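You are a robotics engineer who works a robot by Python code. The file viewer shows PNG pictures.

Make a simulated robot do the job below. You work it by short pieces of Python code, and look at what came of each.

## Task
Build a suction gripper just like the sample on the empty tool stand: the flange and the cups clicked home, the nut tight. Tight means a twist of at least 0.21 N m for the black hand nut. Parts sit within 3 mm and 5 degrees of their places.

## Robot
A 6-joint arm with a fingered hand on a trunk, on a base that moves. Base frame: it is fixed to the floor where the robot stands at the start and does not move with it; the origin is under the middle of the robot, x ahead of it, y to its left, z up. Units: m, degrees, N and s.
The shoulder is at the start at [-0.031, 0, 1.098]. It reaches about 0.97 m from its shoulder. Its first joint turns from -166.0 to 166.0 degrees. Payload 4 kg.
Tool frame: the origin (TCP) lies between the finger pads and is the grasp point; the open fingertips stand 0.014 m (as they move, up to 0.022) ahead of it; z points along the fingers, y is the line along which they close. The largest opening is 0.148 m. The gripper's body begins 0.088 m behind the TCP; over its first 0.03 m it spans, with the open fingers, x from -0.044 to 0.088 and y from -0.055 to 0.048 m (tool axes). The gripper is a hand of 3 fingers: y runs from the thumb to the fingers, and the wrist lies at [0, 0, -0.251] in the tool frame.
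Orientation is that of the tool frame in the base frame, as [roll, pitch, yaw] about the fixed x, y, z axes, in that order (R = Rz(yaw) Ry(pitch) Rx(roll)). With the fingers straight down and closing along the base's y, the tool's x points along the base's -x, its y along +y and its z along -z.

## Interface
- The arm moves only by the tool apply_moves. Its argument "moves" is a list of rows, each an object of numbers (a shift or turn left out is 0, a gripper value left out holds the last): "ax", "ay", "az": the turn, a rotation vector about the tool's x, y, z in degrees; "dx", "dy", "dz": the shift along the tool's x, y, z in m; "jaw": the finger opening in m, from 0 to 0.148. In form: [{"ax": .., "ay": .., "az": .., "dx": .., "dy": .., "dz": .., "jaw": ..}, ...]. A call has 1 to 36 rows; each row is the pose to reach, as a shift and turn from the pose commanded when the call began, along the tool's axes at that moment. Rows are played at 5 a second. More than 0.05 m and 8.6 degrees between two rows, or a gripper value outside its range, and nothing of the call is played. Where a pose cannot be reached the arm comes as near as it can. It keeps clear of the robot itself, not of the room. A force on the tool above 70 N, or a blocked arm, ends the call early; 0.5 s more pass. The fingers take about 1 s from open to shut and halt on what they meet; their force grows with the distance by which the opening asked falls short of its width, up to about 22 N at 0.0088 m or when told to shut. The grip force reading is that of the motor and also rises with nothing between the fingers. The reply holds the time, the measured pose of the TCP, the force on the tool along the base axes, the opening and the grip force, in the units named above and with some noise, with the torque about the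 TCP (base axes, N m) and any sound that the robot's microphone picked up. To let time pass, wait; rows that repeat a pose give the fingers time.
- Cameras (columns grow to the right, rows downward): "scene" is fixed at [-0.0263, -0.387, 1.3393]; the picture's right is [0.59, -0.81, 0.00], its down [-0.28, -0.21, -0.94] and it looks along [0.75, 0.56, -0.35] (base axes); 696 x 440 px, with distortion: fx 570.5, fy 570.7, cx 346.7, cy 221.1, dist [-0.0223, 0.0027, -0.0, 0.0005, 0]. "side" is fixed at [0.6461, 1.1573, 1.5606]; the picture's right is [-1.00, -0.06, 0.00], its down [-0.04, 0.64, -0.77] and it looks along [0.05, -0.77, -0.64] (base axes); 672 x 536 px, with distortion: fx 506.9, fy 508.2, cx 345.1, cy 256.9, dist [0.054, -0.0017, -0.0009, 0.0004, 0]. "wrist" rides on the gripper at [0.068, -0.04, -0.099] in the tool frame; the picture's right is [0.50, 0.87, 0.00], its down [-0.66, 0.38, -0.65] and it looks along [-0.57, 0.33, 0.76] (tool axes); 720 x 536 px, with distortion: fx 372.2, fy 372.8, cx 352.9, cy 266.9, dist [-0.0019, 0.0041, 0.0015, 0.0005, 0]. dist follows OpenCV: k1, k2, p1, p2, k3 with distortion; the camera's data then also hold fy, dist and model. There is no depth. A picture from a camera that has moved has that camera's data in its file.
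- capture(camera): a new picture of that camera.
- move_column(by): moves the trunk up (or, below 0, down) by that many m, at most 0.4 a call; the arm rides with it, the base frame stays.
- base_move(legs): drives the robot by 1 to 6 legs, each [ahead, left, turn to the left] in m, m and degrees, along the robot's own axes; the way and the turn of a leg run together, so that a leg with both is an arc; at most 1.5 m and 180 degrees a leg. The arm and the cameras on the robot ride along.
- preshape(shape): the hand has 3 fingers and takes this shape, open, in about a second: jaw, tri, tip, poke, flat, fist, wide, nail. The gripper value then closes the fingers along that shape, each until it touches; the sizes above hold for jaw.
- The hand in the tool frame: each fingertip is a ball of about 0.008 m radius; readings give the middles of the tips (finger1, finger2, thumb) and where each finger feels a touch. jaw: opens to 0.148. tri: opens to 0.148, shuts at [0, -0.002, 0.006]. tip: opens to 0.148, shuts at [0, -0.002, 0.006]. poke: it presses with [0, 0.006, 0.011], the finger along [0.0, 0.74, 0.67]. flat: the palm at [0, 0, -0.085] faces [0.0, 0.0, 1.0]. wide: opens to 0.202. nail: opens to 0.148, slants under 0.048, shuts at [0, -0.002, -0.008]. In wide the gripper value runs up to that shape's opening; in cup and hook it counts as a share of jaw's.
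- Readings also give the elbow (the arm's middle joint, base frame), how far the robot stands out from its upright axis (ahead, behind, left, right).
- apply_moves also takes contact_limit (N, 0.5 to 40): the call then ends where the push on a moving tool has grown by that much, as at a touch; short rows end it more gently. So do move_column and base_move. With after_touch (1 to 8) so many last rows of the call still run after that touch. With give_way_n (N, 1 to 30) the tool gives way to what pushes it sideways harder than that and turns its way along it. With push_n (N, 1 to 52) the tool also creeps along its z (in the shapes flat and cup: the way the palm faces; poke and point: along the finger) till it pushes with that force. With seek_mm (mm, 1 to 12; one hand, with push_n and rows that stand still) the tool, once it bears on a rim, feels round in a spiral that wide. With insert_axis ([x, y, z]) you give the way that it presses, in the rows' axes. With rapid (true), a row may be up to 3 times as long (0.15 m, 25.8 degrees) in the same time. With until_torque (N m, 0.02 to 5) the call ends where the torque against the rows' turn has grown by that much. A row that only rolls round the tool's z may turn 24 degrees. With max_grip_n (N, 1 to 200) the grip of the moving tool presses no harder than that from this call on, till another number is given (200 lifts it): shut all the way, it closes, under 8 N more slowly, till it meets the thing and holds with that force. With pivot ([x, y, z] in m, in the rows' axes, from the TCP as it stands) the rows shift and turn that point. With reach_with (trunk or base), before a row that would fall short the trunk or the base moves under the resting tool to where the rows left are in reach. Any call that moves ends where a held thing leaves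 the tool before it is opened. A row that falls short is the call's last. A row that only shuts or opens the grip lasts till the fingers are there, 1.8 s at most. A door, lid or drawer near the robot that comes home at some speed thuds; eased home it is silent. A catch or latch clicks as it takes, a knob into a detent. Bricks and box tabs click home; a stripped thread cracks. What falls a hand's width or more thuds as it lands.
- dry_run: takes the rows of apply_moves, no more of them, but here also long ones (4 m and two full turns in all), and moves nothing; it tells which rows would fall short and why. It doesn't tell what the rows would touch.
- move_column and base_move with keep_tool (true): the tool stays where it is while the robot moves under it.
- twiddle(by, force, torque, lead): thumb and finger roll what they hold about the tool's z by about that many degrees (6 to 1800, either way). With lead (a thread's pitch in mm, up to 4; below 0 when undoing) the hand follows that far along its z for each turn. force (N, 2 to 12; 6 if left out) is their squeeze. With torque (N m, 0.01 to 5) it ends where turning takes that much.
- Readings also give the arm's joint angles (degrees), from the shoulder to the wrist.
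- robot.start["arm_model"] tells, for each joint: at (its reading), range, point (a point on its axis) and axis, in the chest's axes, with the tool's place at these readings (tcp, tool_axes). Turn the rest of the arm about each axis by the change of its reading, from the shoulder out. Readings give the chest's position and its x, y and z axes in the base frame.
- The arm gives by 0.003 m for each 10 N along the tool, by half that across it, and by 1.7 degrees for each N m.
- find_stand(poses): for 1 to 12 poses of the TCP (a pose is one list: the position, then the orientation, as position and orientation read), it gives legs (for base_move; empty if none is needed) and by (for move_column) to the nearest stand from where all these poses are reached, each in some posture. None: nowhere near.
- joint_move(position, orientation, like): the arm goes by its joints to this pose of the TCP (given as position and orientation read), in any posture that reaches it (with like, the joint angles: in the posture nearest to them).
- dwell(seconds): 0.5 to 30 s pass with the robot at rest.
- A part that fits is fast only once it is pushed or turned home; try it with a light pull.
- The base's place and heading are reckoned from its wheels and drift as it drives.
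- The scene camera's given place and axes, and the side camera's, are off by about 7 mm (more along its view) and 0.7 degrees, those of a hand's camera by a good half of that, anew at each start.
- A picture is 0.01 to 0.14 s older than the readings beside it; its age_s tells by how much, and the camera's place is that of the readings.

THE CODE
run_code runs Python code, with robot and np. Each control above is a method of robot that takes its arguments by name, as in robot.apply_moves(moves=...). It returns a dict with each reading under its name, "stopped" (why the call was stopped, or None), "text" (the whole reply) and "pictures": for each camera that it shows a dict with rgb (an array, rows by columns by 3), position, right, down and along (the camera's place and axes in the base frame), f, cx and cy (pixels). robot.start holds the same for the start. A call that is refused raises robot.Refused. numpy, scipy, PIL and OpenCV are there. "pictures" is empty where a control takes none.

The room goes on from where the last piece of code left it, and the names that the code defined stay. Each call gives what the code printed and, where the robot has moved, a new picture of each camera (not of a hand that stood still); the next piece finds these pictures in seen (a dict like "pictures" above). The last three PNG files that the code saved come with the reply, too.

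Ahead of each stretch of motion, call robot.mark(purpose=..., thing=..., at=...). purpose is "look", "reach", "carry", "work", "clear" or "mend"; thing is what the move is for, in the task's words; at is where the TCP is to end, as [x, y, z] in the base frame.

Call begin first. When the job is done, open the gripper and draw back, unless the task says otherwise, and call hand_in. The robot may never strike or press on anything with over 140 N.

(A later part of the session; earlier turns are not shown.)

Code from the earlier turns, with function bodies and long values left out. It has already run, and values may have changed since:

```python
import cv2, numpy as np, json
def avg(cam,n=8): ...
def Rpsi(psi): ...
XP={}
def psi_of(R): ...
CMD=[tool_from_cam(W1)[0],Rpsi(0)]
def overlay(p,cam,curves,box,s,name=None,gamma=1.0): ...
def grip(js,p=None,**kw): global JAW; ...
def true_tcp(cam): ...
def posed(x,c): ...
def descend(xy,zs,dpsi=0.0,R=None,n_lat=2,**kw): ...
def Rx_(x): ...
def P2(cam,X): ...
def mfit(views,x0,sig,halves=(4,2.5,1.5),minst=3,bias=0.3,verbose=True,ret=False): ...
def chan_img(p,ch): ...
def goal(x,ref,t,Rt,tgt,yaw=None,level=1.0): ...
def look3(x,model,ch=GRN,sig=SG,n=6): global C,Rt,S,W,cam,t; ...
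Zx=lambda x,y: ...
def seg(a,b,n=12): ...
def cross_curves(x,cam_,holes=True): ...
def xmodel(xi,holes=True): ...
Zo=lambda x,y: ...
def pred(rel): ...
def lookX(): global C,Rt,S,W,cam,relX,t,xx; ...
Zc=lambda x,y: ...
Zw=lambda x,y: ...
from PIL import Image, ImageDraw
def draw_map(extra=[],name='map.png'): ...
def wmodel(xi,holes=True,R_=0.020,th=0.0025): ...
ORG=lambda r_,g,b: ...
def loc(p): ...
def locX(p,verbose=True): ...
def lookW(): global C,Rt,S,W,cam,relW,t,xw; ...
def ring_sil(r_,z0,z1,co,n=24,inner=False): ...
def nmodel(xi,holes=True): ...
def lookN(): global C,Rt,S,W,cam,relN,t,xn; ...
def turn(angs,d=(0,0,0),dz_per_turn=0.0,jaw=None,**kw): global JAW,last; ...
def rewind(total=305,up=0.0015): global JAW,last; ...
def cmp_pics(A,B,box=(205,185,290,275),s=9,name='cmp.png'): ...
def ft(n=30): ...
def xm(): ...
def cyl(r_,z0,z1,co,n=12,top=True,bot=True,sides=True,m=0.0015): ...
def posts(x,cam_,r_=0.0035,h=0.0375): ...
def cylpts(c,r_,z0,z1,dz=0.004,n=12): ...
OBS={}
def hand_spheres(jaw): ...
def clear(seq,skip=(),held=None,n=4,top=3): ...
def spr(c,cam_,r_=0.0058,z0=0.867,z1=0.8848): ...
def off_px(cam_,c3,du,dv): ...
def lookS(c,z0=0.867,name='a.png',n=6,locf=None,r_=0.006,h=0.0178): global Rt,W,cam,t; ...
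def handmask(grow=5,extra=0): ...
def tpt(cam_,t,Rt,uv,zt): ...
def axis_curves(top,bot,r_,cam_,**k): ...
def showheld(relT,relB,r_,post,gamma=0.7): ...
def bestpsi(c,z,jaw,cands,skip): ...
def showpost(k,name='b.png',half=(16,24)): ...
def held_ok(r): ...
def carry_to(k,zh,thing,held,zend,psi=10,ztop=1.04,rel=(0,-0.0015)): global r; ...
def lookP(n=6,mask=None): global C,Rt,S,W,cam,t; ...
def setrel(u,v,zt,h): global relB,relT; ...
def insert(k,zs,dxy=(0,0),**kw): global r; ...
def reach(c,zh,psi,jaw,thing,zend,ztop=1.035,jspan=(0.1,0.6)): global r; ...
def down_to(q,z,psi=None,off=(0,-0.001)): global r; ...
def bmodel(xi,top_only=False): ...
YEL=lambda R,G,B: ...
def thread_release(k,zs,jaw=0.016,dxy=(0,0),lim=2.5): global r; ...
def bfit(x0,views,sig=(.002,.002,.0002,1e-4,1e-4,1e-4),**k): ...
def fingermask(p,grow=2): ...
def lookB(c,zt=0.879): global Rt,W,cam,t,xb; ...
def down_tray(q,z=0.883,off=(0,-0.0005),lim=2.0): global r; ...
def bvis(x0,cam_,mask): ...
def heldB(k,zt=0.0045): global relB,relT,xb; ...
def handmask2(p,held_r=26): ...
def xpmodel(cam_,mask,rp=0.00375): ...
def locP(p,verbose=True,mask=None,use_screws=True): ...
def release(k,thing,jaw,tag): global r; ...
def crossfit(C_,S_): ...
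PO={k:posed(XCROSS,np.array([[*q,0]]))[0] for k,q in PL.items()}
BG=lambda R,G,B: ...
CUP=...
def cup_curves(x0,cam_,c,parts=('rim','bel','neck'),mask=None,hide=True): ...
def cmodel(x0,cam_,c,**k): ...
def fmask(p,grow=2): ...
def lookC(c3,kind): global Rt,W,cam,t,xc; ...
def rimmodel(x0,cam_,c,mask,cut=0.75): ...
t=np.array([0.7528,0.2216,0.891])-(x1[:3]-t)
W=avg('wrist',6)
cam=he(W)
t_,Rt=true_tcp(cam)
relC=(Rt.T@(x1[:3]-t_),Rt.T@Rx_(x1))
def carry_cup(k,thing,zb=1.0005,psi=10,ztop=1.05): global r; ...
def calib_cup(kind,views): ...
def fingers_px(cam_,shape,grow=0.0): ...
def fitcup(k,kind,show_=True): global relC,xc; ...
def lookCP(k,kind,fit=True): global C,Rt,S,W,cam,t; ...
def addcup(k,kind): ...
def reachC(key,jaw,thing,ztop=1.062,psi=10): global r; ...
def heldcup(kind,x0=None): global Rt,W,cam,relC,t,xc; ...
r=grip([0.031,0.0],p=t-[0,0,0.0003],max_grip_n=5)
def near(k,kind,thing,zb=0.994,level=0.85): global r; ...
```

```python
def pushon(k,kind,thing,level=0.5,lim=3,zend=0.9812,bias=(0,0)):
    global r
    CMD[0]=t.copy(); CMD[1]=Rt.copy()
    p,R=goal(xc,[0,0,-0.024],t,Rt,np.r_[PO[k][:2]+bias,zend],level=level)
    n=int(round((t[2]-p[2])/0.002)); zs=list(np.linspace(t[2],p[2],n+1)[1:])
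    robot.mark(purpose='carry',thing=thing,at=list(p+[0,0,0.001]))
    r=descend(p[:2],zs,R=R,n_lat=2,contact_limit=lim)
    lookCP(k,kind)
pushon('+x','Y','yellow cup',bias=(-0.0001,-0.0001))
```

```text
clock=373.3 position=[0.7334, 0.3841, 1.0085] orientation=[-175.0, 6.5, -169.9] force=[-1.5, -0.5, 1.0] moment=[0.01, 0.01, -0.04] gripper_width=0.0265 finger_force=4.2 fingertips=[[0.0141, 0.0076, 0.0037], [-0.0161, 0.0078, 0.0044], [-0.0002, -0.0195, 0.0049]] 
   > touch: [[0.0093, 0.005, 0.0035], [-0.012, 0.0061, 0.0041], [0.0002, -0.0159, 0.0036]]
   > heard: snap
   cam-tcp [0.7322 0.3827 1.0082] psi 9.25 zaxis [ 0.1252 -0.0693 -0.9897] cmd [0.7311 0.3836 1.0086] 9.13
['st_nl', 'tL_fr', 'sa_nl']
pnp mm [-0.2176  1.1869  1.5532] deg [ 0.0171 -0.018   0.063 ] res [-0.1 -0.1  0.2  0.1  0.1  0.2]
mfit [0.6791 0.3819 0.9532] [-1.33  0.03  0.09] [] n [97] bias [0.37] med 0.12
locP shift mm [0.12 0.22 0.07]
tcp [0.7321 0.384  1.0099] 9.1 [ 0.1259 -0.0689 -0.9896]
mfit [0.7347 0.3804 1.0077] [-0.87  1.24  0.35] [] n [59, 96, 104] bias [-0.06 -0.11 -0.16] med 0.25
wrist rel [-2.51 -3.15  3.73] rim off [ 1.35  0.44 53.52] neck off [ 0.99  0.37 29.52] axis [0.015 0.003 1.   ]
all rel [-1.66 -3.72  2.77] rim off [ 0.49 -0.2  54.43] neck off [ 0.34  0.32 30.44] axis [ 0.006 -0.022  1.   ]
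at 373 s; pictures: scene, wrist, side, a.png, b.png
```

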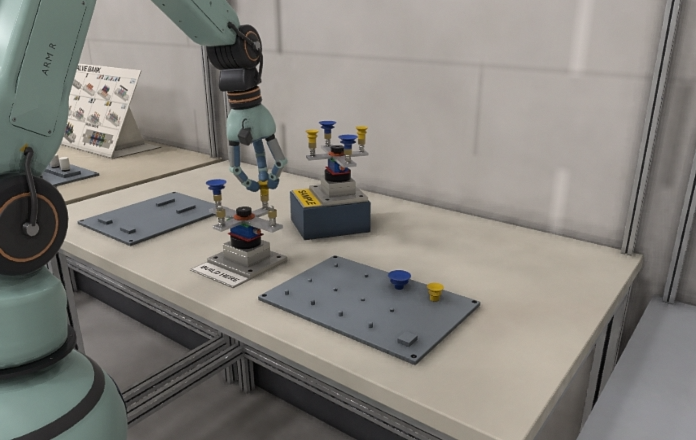

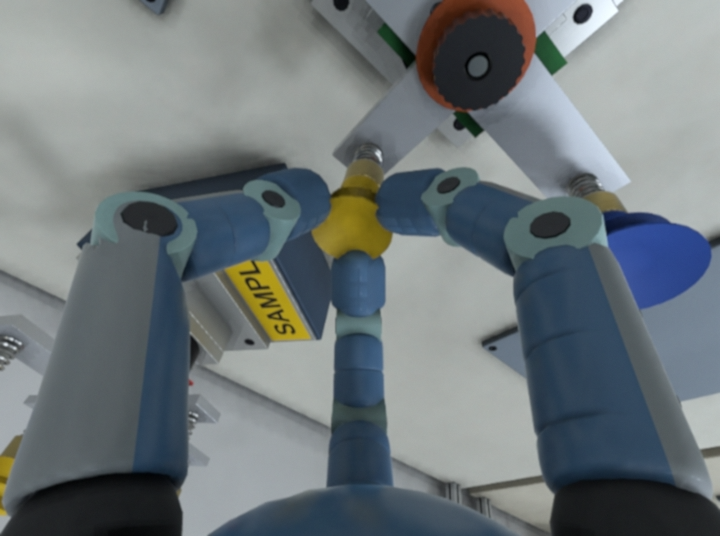

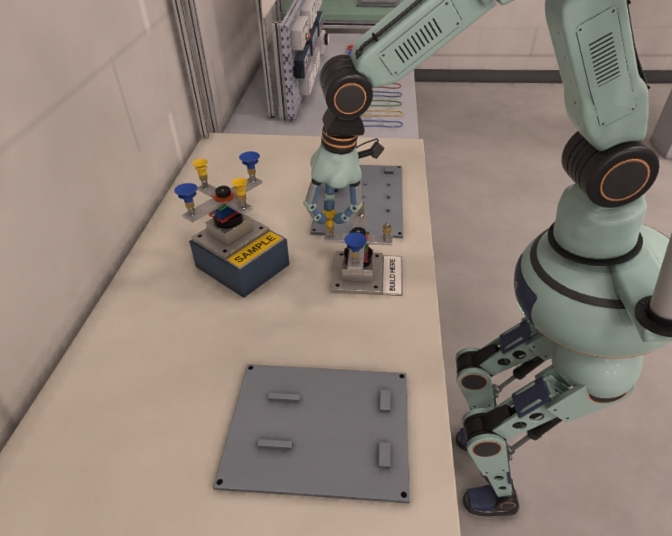

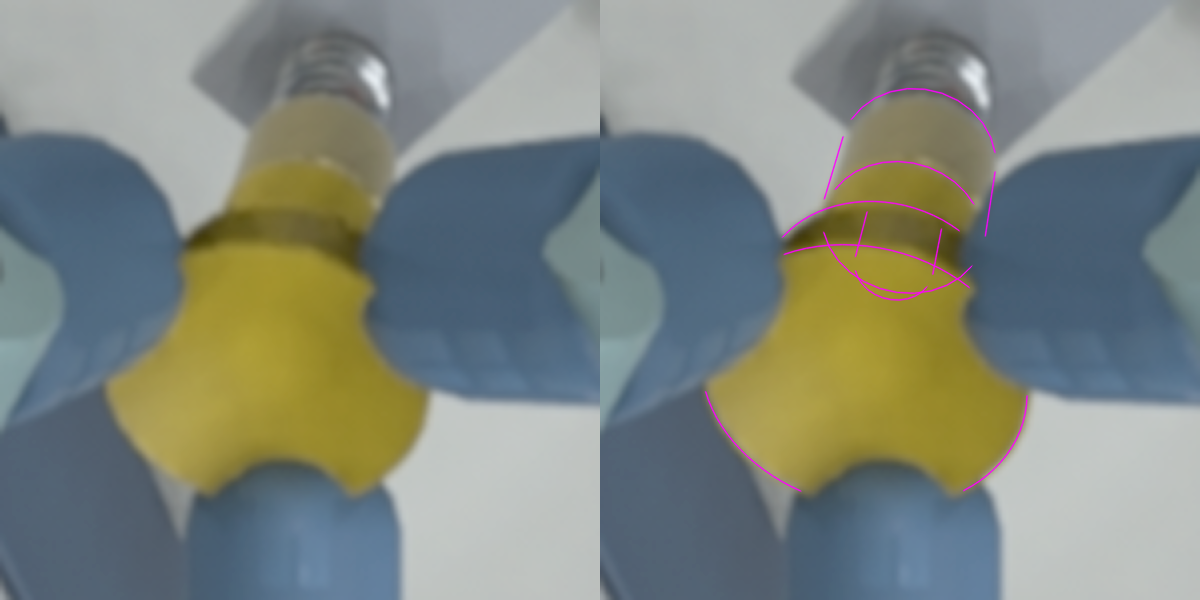

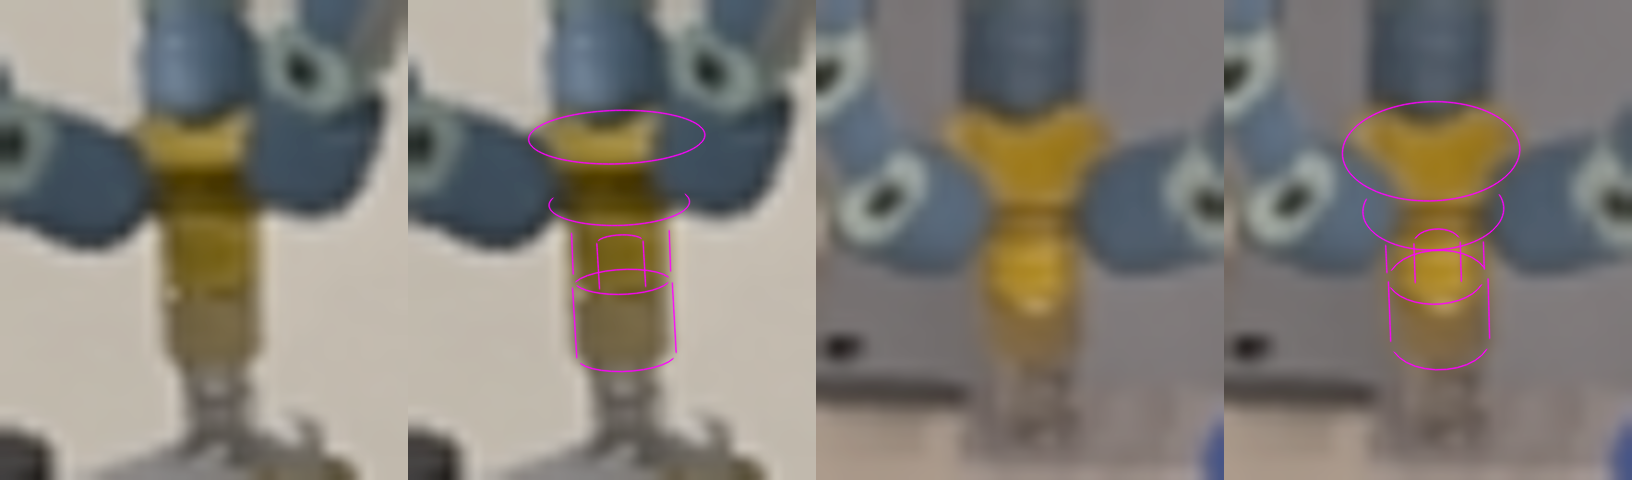

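```python
def pull(k,kind,thing):
    global r
    CMD[0]=t.copy(); CMD[1]=Rt.copy()
    robot.mark(purpose='work',thing=thing,at=list(t+[0,0,0.0015]))
    r=descend(t[:2],[t[2]+d for d in (0.0008,0.0016,0.0022,0.0022)],R=Rt,contact_limit=2.5)
    lookCP(k,kind)
pull('+x','Y','yellow cup')
```

```text
clock=374.3 position=[0.7333, 0.3818, 1.0114] orientation=[-175.0, 6.5, -170.0] force=[-1.1, -0.7, -1.0] moment=[-0.01, -0.01, 0.0] gripper_width=0.0257 finger_force=5.4 fingertips=[[0.0143, 0.0072, 0.0046], [-0.0161, 0.0078, 0.0044], [-0.0002, -0.0195, 0.0049]] 
   > touch: [[0.0102, 0.0047, 0.0045], [-0.0115, 0.0073, 0.0038], [0.0003, -0.0158, 0.0037]]
   cam-tcp [0.7323 0.383  1.0099] psi 9.35 zaxis [ 0.1254 -0.0697 -0.9896] cmd [0.7321 0.384  1.0121] 9.09
['st_nl', 'tL_fr', 'sa_nl']
pnp mm [-0.5863  1.1747  0.6051] deg [ 0.0285  0.0085 -0.006 ] res [ 0.1  0.  -0.   0.1 -0.  -0.1]
mfit [0.679  0.3819 0.9532] [-1.29  0.02  0.08] [] n [94] bias [0.36] med 0.11
locP shift mm [0.18 0.17 0.09]
tcp [0.7319 0.3841 1.0106] 9.1 [ 0.1253 -0.0692 -0.9897]
mfit [0.735  0.3804 1.0075] [-0.89  1.68  2.01] [] n [66, 93, 102] bias [-0.06 -0.1  -0.15] med 0.23
wrist rel [-2.89 -3.08  4.86] rim off [ 1.6   0.58 53.17] neck off [ 0.86  0.34 29.18] axis [0.031 0.01  0.999]
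all rel [-2.07 -3.79  3.75] rim off [ 0.78 -0.18 54.23] neck off [-0.06  0.53 30.26] axis [ 0.035 -0.029  0.999]
at 374 s; pictures: scene, wrist, side, a.png, b.png
```

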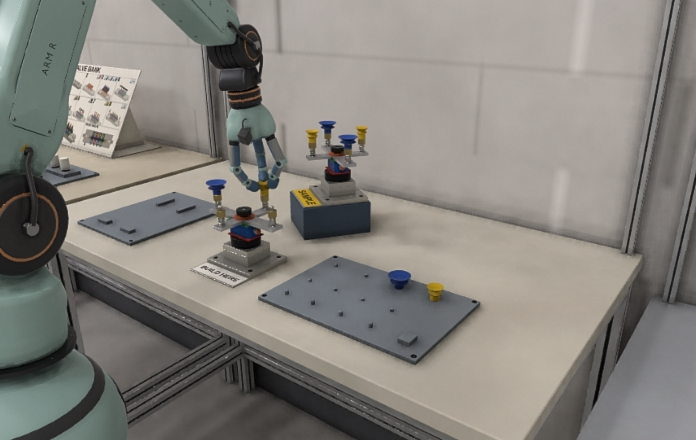

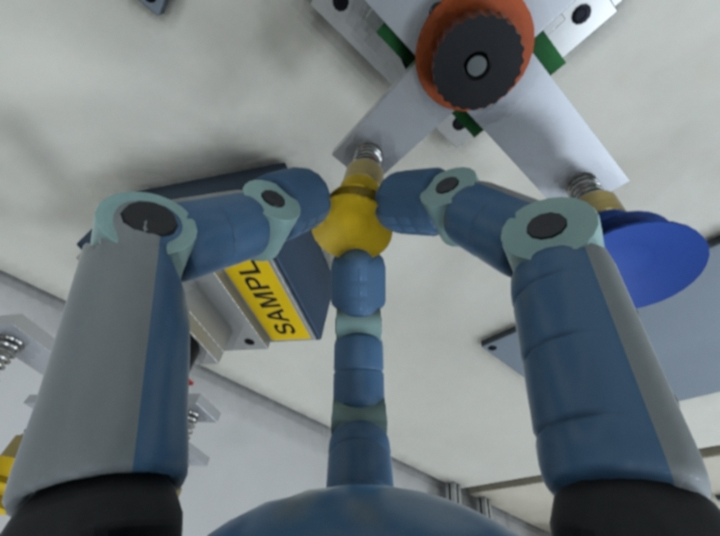

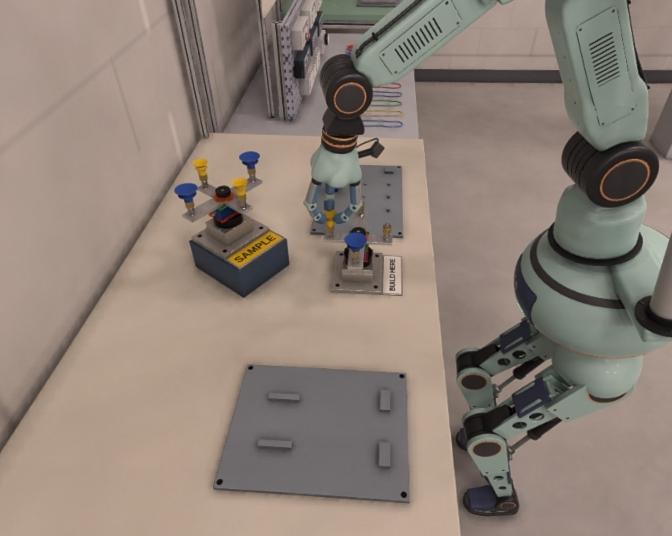

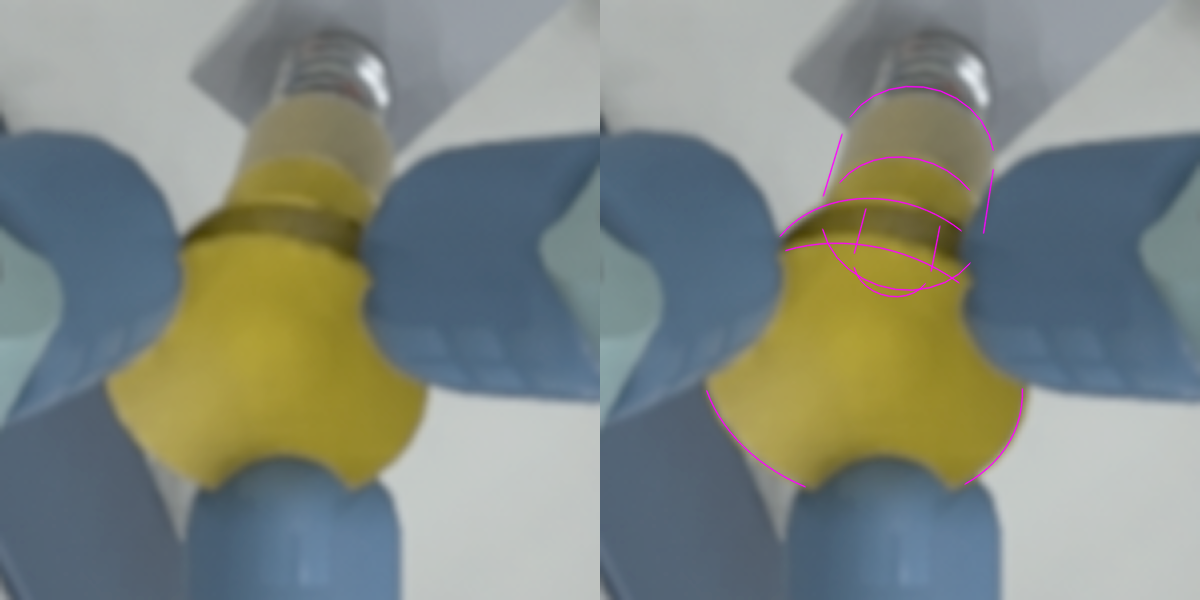

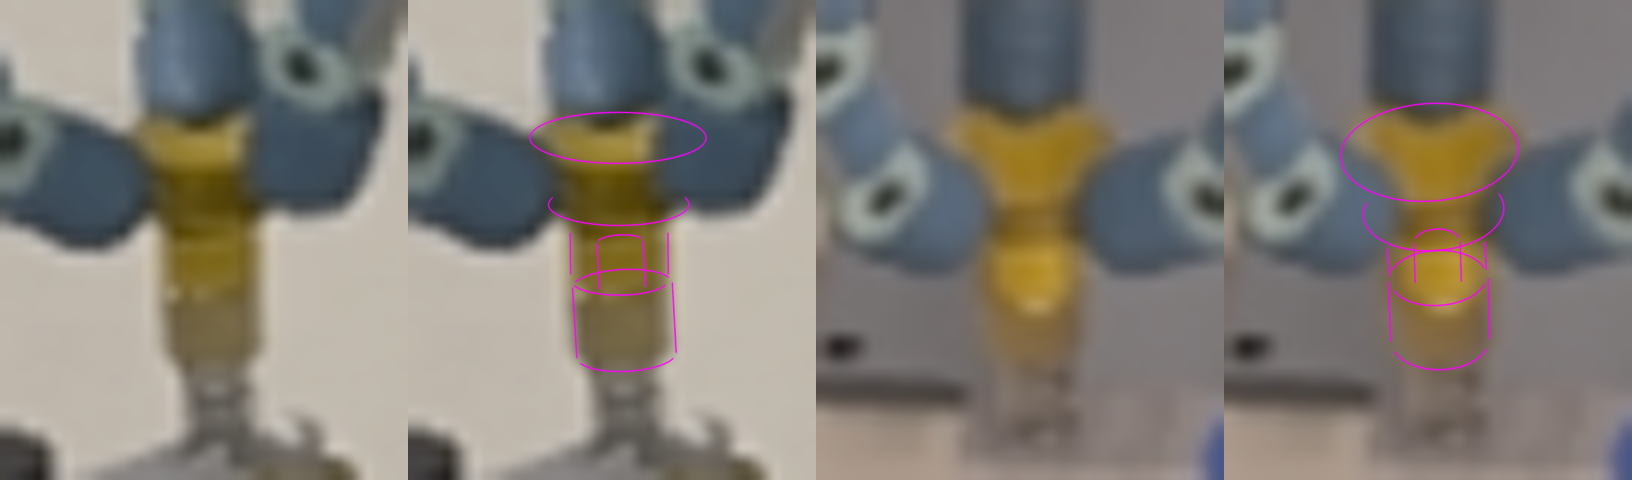

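```python
release('+x','yellow cup',0.044,'cup'); addcup('+x','Y')
W=avg('wrist',4); Image.fromarray(overlay(W,W,[],(285,135,435,285),4,None,0.7)).save('a.png')
```

```text
clock=375.3 position=[0.7323, 0.3832, 1.0119] orientation=[-175.0, 6.5, -169.9] force=[0.1, 0.6, -0.7] moment=[0.02, -0.01, -0.01] gripper_width=0.0439 finger_force=0.1 fingertips=[[0.0253, 0.0141, 0.0062], [-0.0251, 0.0139, 0.0056], [-0.0009, -0.0303, 0.0065]] 
   > mean force: [-0.31, -0.29, -0.58]
   cam-tcp [0.7326 0.3831 1.0104] psi 9.36 zaxis [ 0.1263 -0.0701 -0.9895] cmd [0.7319 0.3841 1.0106] 9.07
at 375 s; pictures: scene, wrist, side, a.png
```

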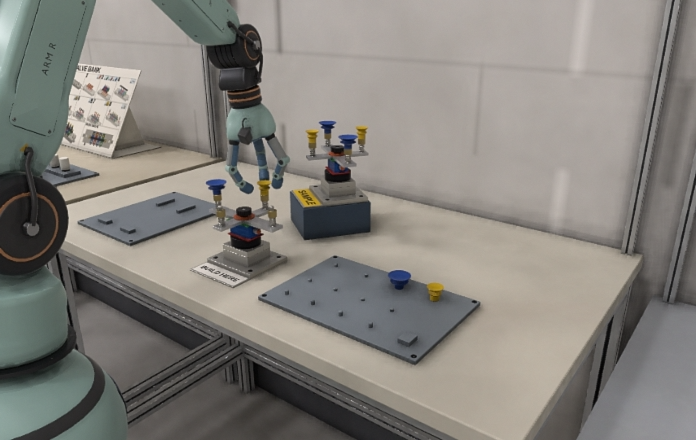

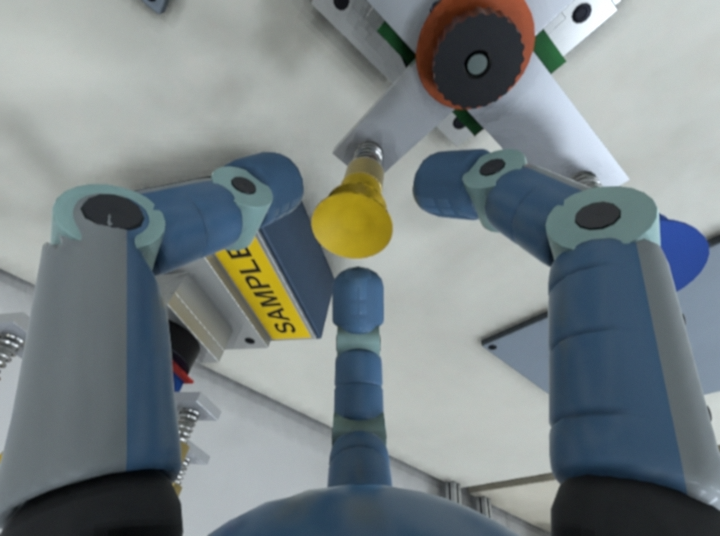

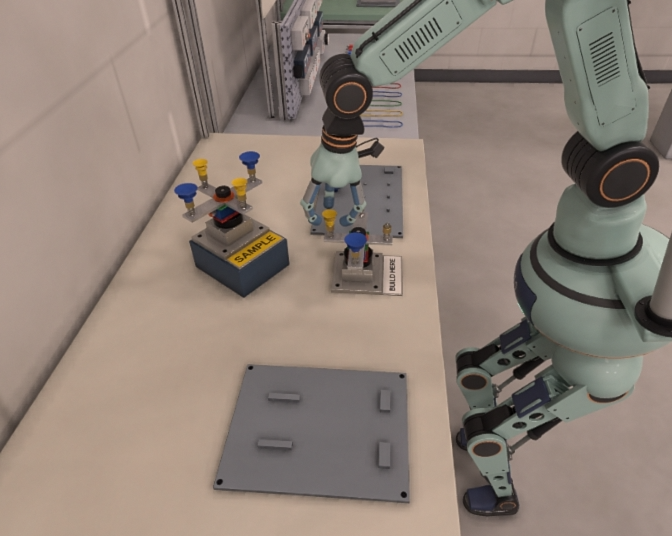

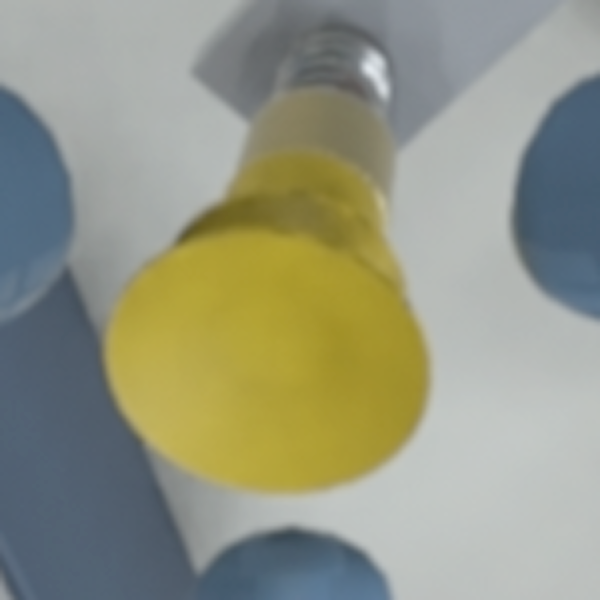

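```python
reachC('cY2',0.036,'yellow cup',ztop=1.055)
lookC(XP['cY2'],'Y')
```

```text
gaps [('post+x', np.float64(6.4), 0), ('cY2', np.float64(15.6), 14), ('nut', np.float64(25.9), 0), ('post+y', np.float64(29.5), 0), ('cB2', np.float64(31.5), 14)] rows 15
[(np.float64(732.0), np.float64(384.0), np.float64(1017.0)), (np.float64(732.0), np.float64(384.0), np.float64(1031.0)), (np.float64(732.0), np.float64(374.0), np.float64(1049.0)), (np.float64(734.0), np.float64(337.0), np.float64(1053.0)), (np.float64(736.0), np.float64(293.0), np.float64(1051.0))]
clock=378.8 position=[0.7544, 0.0118, 0.9183] orientation=[-179.9, 0.2, -169.6] force=[-0.3, 0.2, -0.3] moment=[-0.02, -0.04, -0.01] gripper_width=0.0351 finger_force=0.1 fingertips=[[0.0218, 0.0129, 0.0058], [-0.0218, 0.0131, 0.0055], [0.0003, -0.0259, 0.0071]] 
   cam-tcp [0.7547 0.0105 0.9163] psi 10.44 zaxis [ 0.0041  0.0002 -1.    ] cmd [0.7504 0.0119 0.917 ] 10.0
['tR_fr']
pnp mm [-0.0202  2.2958 -0.0647] deg [0.0087 0.0005 0.0048] res [0. 0.]
mfit [0.7511 0.0111 0.891 ] [-0.  0. -0.] [] n [77] bias [-0.03] med 0.09
tcp [0.7547 0.0128 0.9162] 10.4 [ 0.0041  0.0004 -1.    ] part in tool mm [ 3.97 -0.97 25.22]
at 379 s; pictures: scene, wrist, side, a.png
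```

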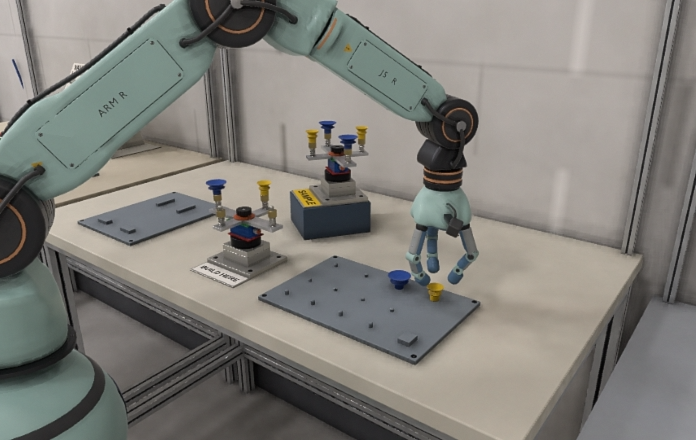

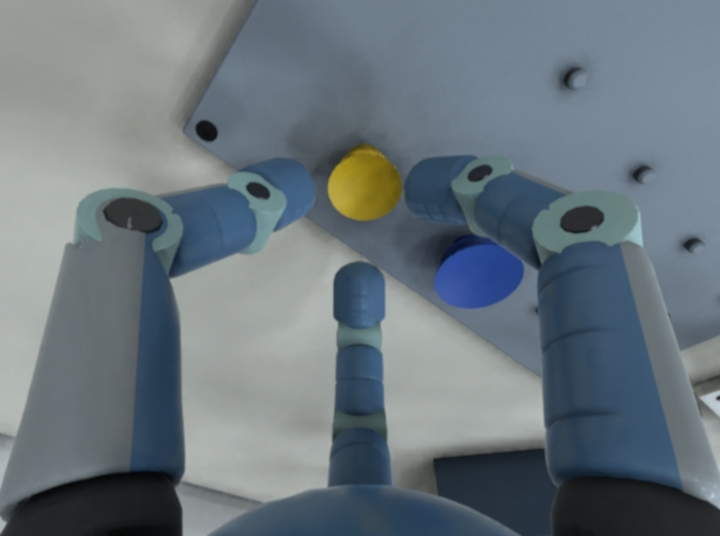

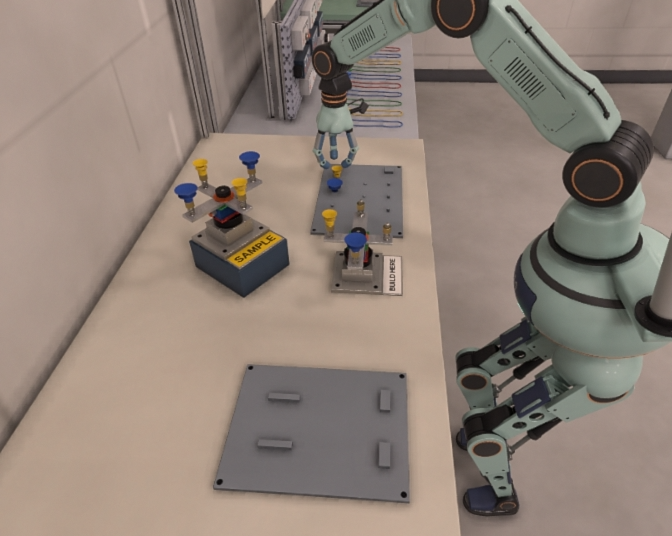

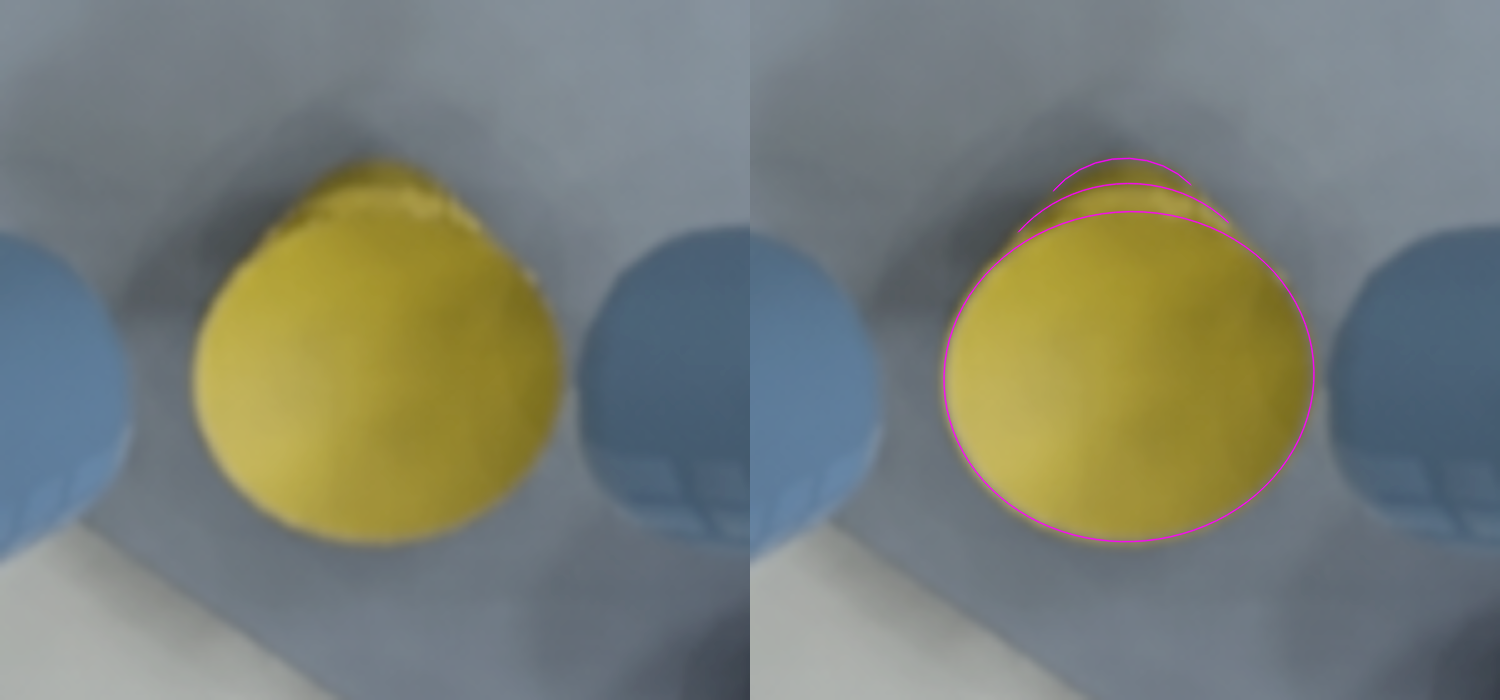

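```python
CMD[0]=t.copy(); CMD[1]=Rt.copy(); R_=Rpsi(psi_of(Rt))
xy=xc[:2]-(R_@np.array([0,-0.001,0]))[:2]
r=descend(xy,[t[2]-0.003,t[2]-0.009,t[2]-0.016,0.8965,0.8955],R=R_,n_lat=2)
lookC(xc,'Y')
```

```text
clock=380.1 position=[0.751, 0.0121, 0.8968] orientation=[-179.9, 0.2, -169.5] force=[-0.5, -0.2, -0.2] moment=[0.0, 0.02, -0.01] gripper_width=0.0351 finger_force=0.1 fingertips=[[0.0218, 0.0129, 0.0058], [-0.0218, 0.0131, 0.0055], [0.0003, -0.0259, 0.0071]] 
   cam-tcp [0.7522 0.0122 0.8969] psi 10.5 zaxis [ 0.0045  0.0002 -1.    ] cmd [0.7509 0.0121 0.8955] 10.44
['tR_fr']
pnp mm [-1.4298  0.331  -0.6969] deg [0.0028 0.0099 0.0013] res [ 0. -0.]
mfit [0.7509 0.0116 0.8911] [ 0.  0. -0.] [] n [81] bias [0.36] med 0.11
tcp [0.7508 0.0125 0.8962] 10.5 [ 0.0043  0.0003 -1.    ] part in tool mm [ 0.07 -0.94  5.08]
at 380 s; pictures: scene, wrist, side, a.png
```

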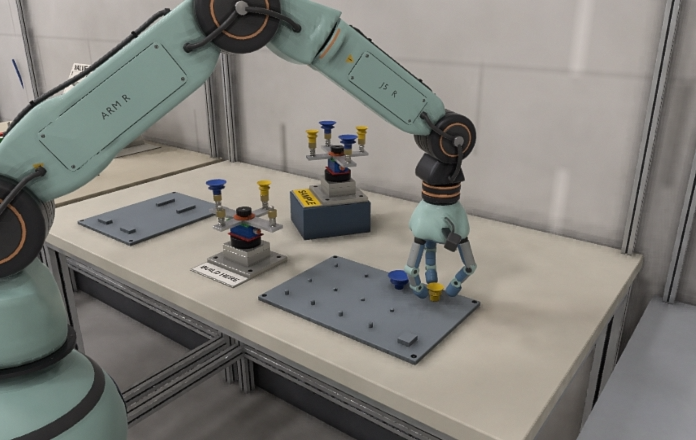

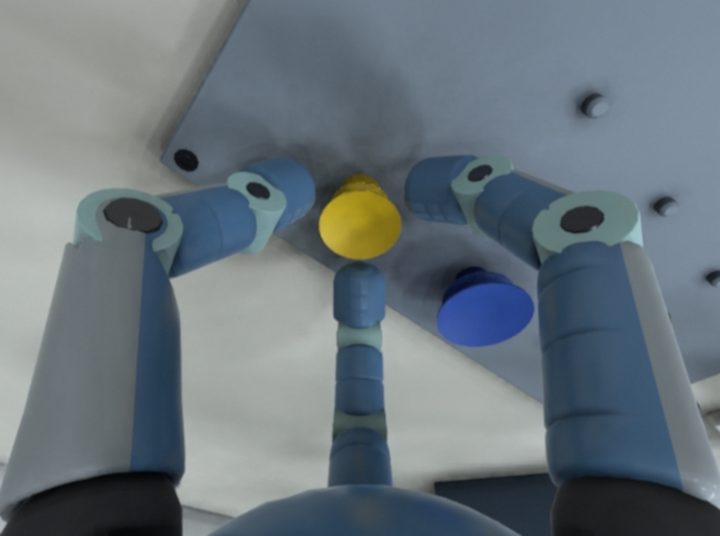

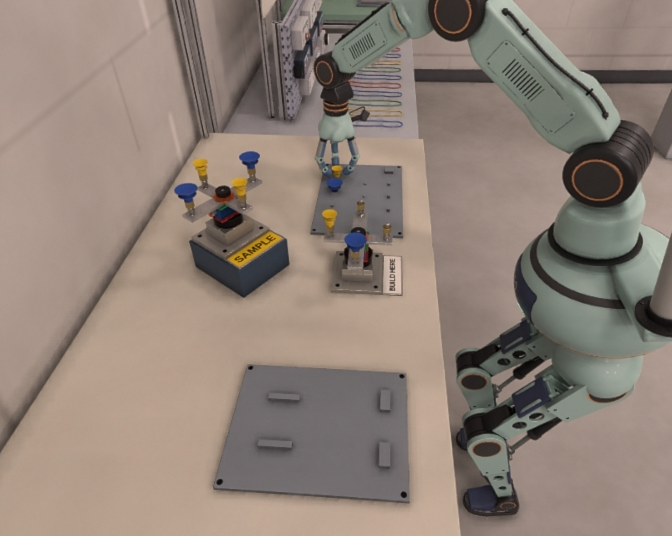

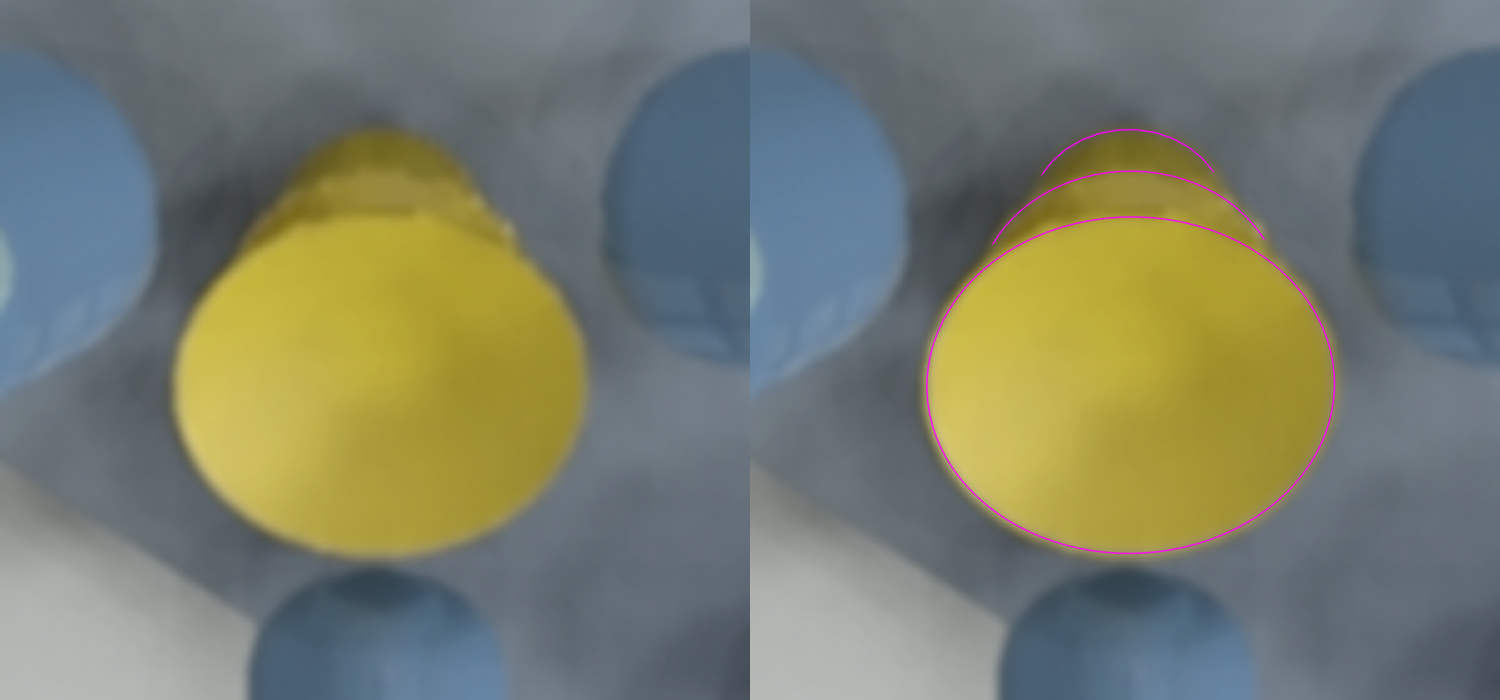

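```python
CMD[0]=t.copy(); CMD[1]=Rt.copy()
r=grip([0.031,0.0],p=t+Rt@np.array([0.0004,0.0007,0.0003]),max_grip_n=5)
heldcup('Y')
```

```text
clock=381.2 position=[0.751, 0.012, 0.8971] orientation=[-179.9, 0.2, -169.5] force=[0.3, -0.1, -0.2] moment=[0.01, 0.0, 0.01] gripper_width=0.0306 finger_force=4.9 fingertips=[[0.0174, 0.011, 0.0053], [-0.0173, 0.0101, 0.0039], [-0.0006, -0.021, 0.0057]] 
   > touch: [[0.0104, 0.0063, 0.004], [-0.012, 0.0071, 0.0043], [0.0, -0.0146, 0.0047]]
   cam-tcp [0.7521 0.0122 0.8972] psi 10.5 zaxis [ 0.0049 -0.0001 -1.    ] cmd [0.7502 0.0131 0.8959] 10.5
['tR_fr']
pnp mm [-1.4052  0.2665 -0.6832] deg [0.0024 0.0098 0.001 ] res [ 0. -0.]
tcp [0.7507 0.0125 0.8965] rel [-0.62 -2.19  4.07] axis [ 0.028 -0.034  0.999]
at 381 s; pictures: scene, wrist, side, a.png
```

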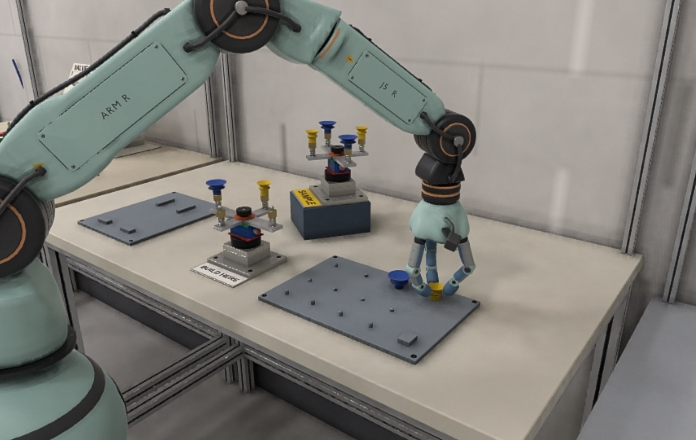

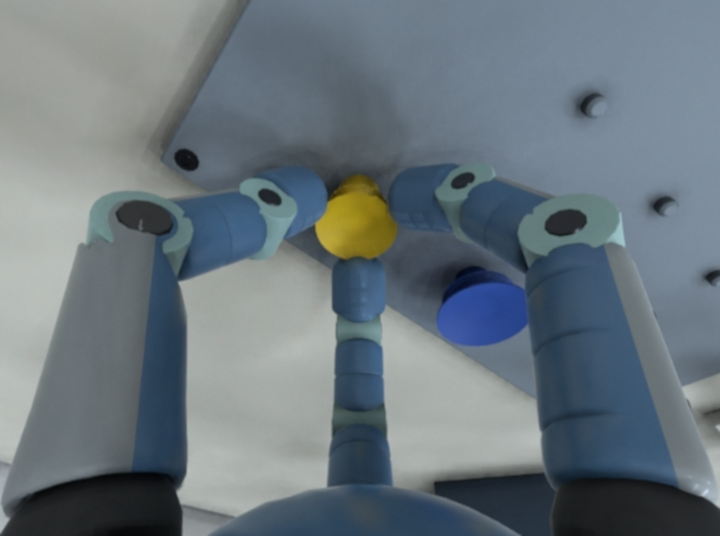

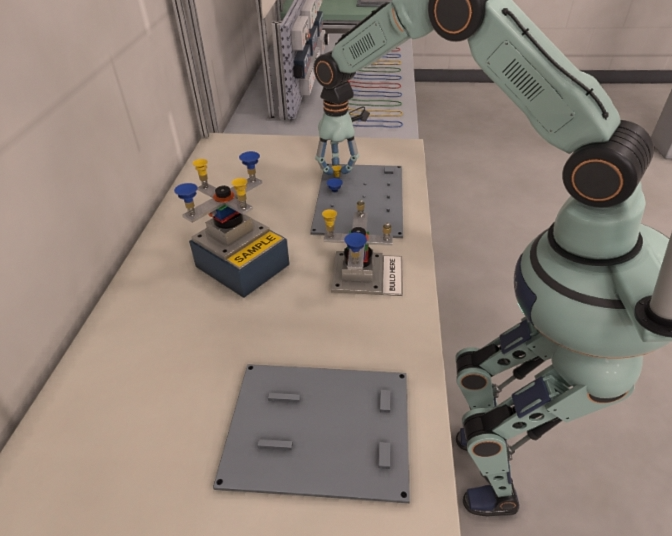

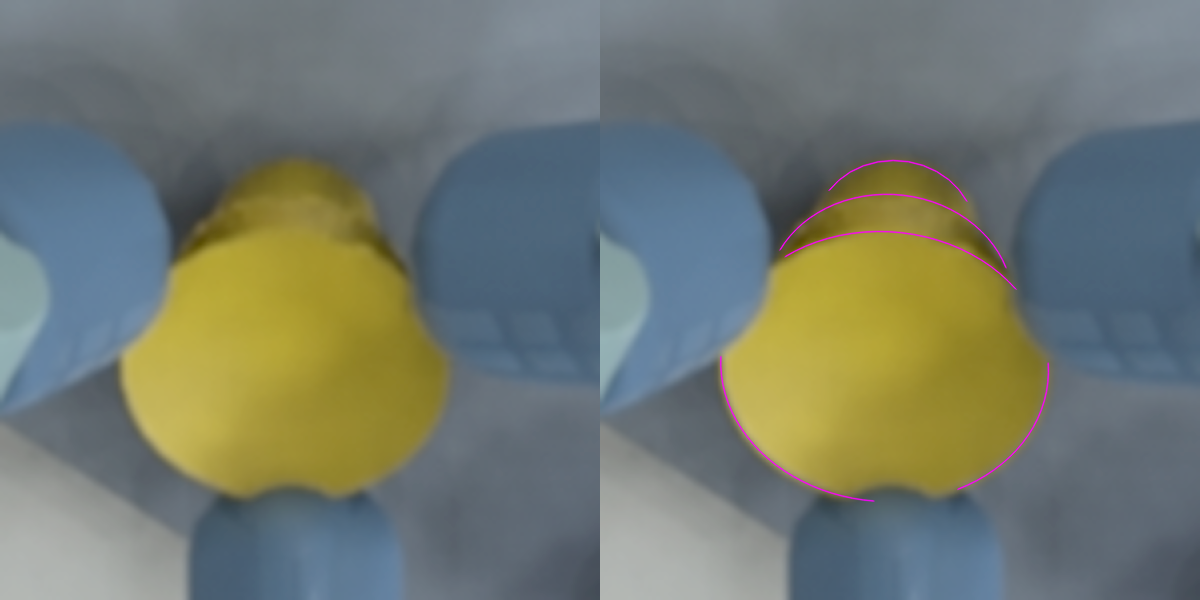

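```python
CMD[0]=t.copy(); CMD[1]=Rt.copy()
del OBS['cY2']
carry_cup('-x','yellow cup',zb=0.9985,ztop=1.052)
lookCP('-x','Y')
```

```text
gaps [('post-x', np.float64(3.9), 14), ('cB2', np.float64(25.7), 0), ('post-y', np.float64(33.6), 11), ('post+y', np.float64(37.7), 14)] rows 15
clock=384.7 position=[0.6243, 0.3844, 1.0266] orientation=[-177.8, 1.3, -170.0] force=[0.3, 0.7, -0.8] moment=[0.01, -0.03, 0.0] gripper_width=0.0297 finger_force=4.9 fingertips=[[0.0174, 0.011, 0.0053], [-0.0173, 0.0101, 0.0039], [-0.0006, -0.021, 0.0057]] 
   > touch: [[0.0112, 0.0072, 0.0042], [-0.0116, 0.0068, 0.0038], [-0.0006, -0.0152, 0.0045]]
   cam-tcp [0.6235 0.3849 1.0257] psi 9.84 zaxis [ 0.0283 -0.037  -0.9989] cmd [0.6231 0.3858 1.0265] 9.97
['st_nl', 'st_nr', 'tR_fl', 'tL_fr']
pnp mm [-0.6014  0.7299  0.5255] deg [ 0.0071 -0.0028  0.0177] res [-0.1 -0.1  0.2  0.  -0.1  0.   0.2  0. ]
mfit [0.679  0.3817 0.9534] [-1.33  0.01  0.11] [] n [112] bias [0.12] med 0.17
locP shift mm [ 0.22  0.4  -0.14]
tcp [0.6231 0.3862 1.0261] 9.6 [ 0.0291 -0.0362 -0.9989]
mfit [0.6245 0.384  1.0222] [-0.85  1.31  1.38] [] n [89, 124, 114] bias [-0.14 -0.12 -0.14] med 0.2
wrist rel [-1.62 -1.79  4.89] rim off [ 0.91  0.95 67.95] neck off [ 0.19  1.26 43.96] axis [ 0.03  -0.013  0.999]
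all rel [-0.97 -2.22  4.03] rim off [ 0.32  0.46 68.82] neck off [-0.26  1.01 44.83] axis [ 0.024 -0.023  0.999]
at 385 s; pictures: scene, wrist, side, a.png, b.png
```

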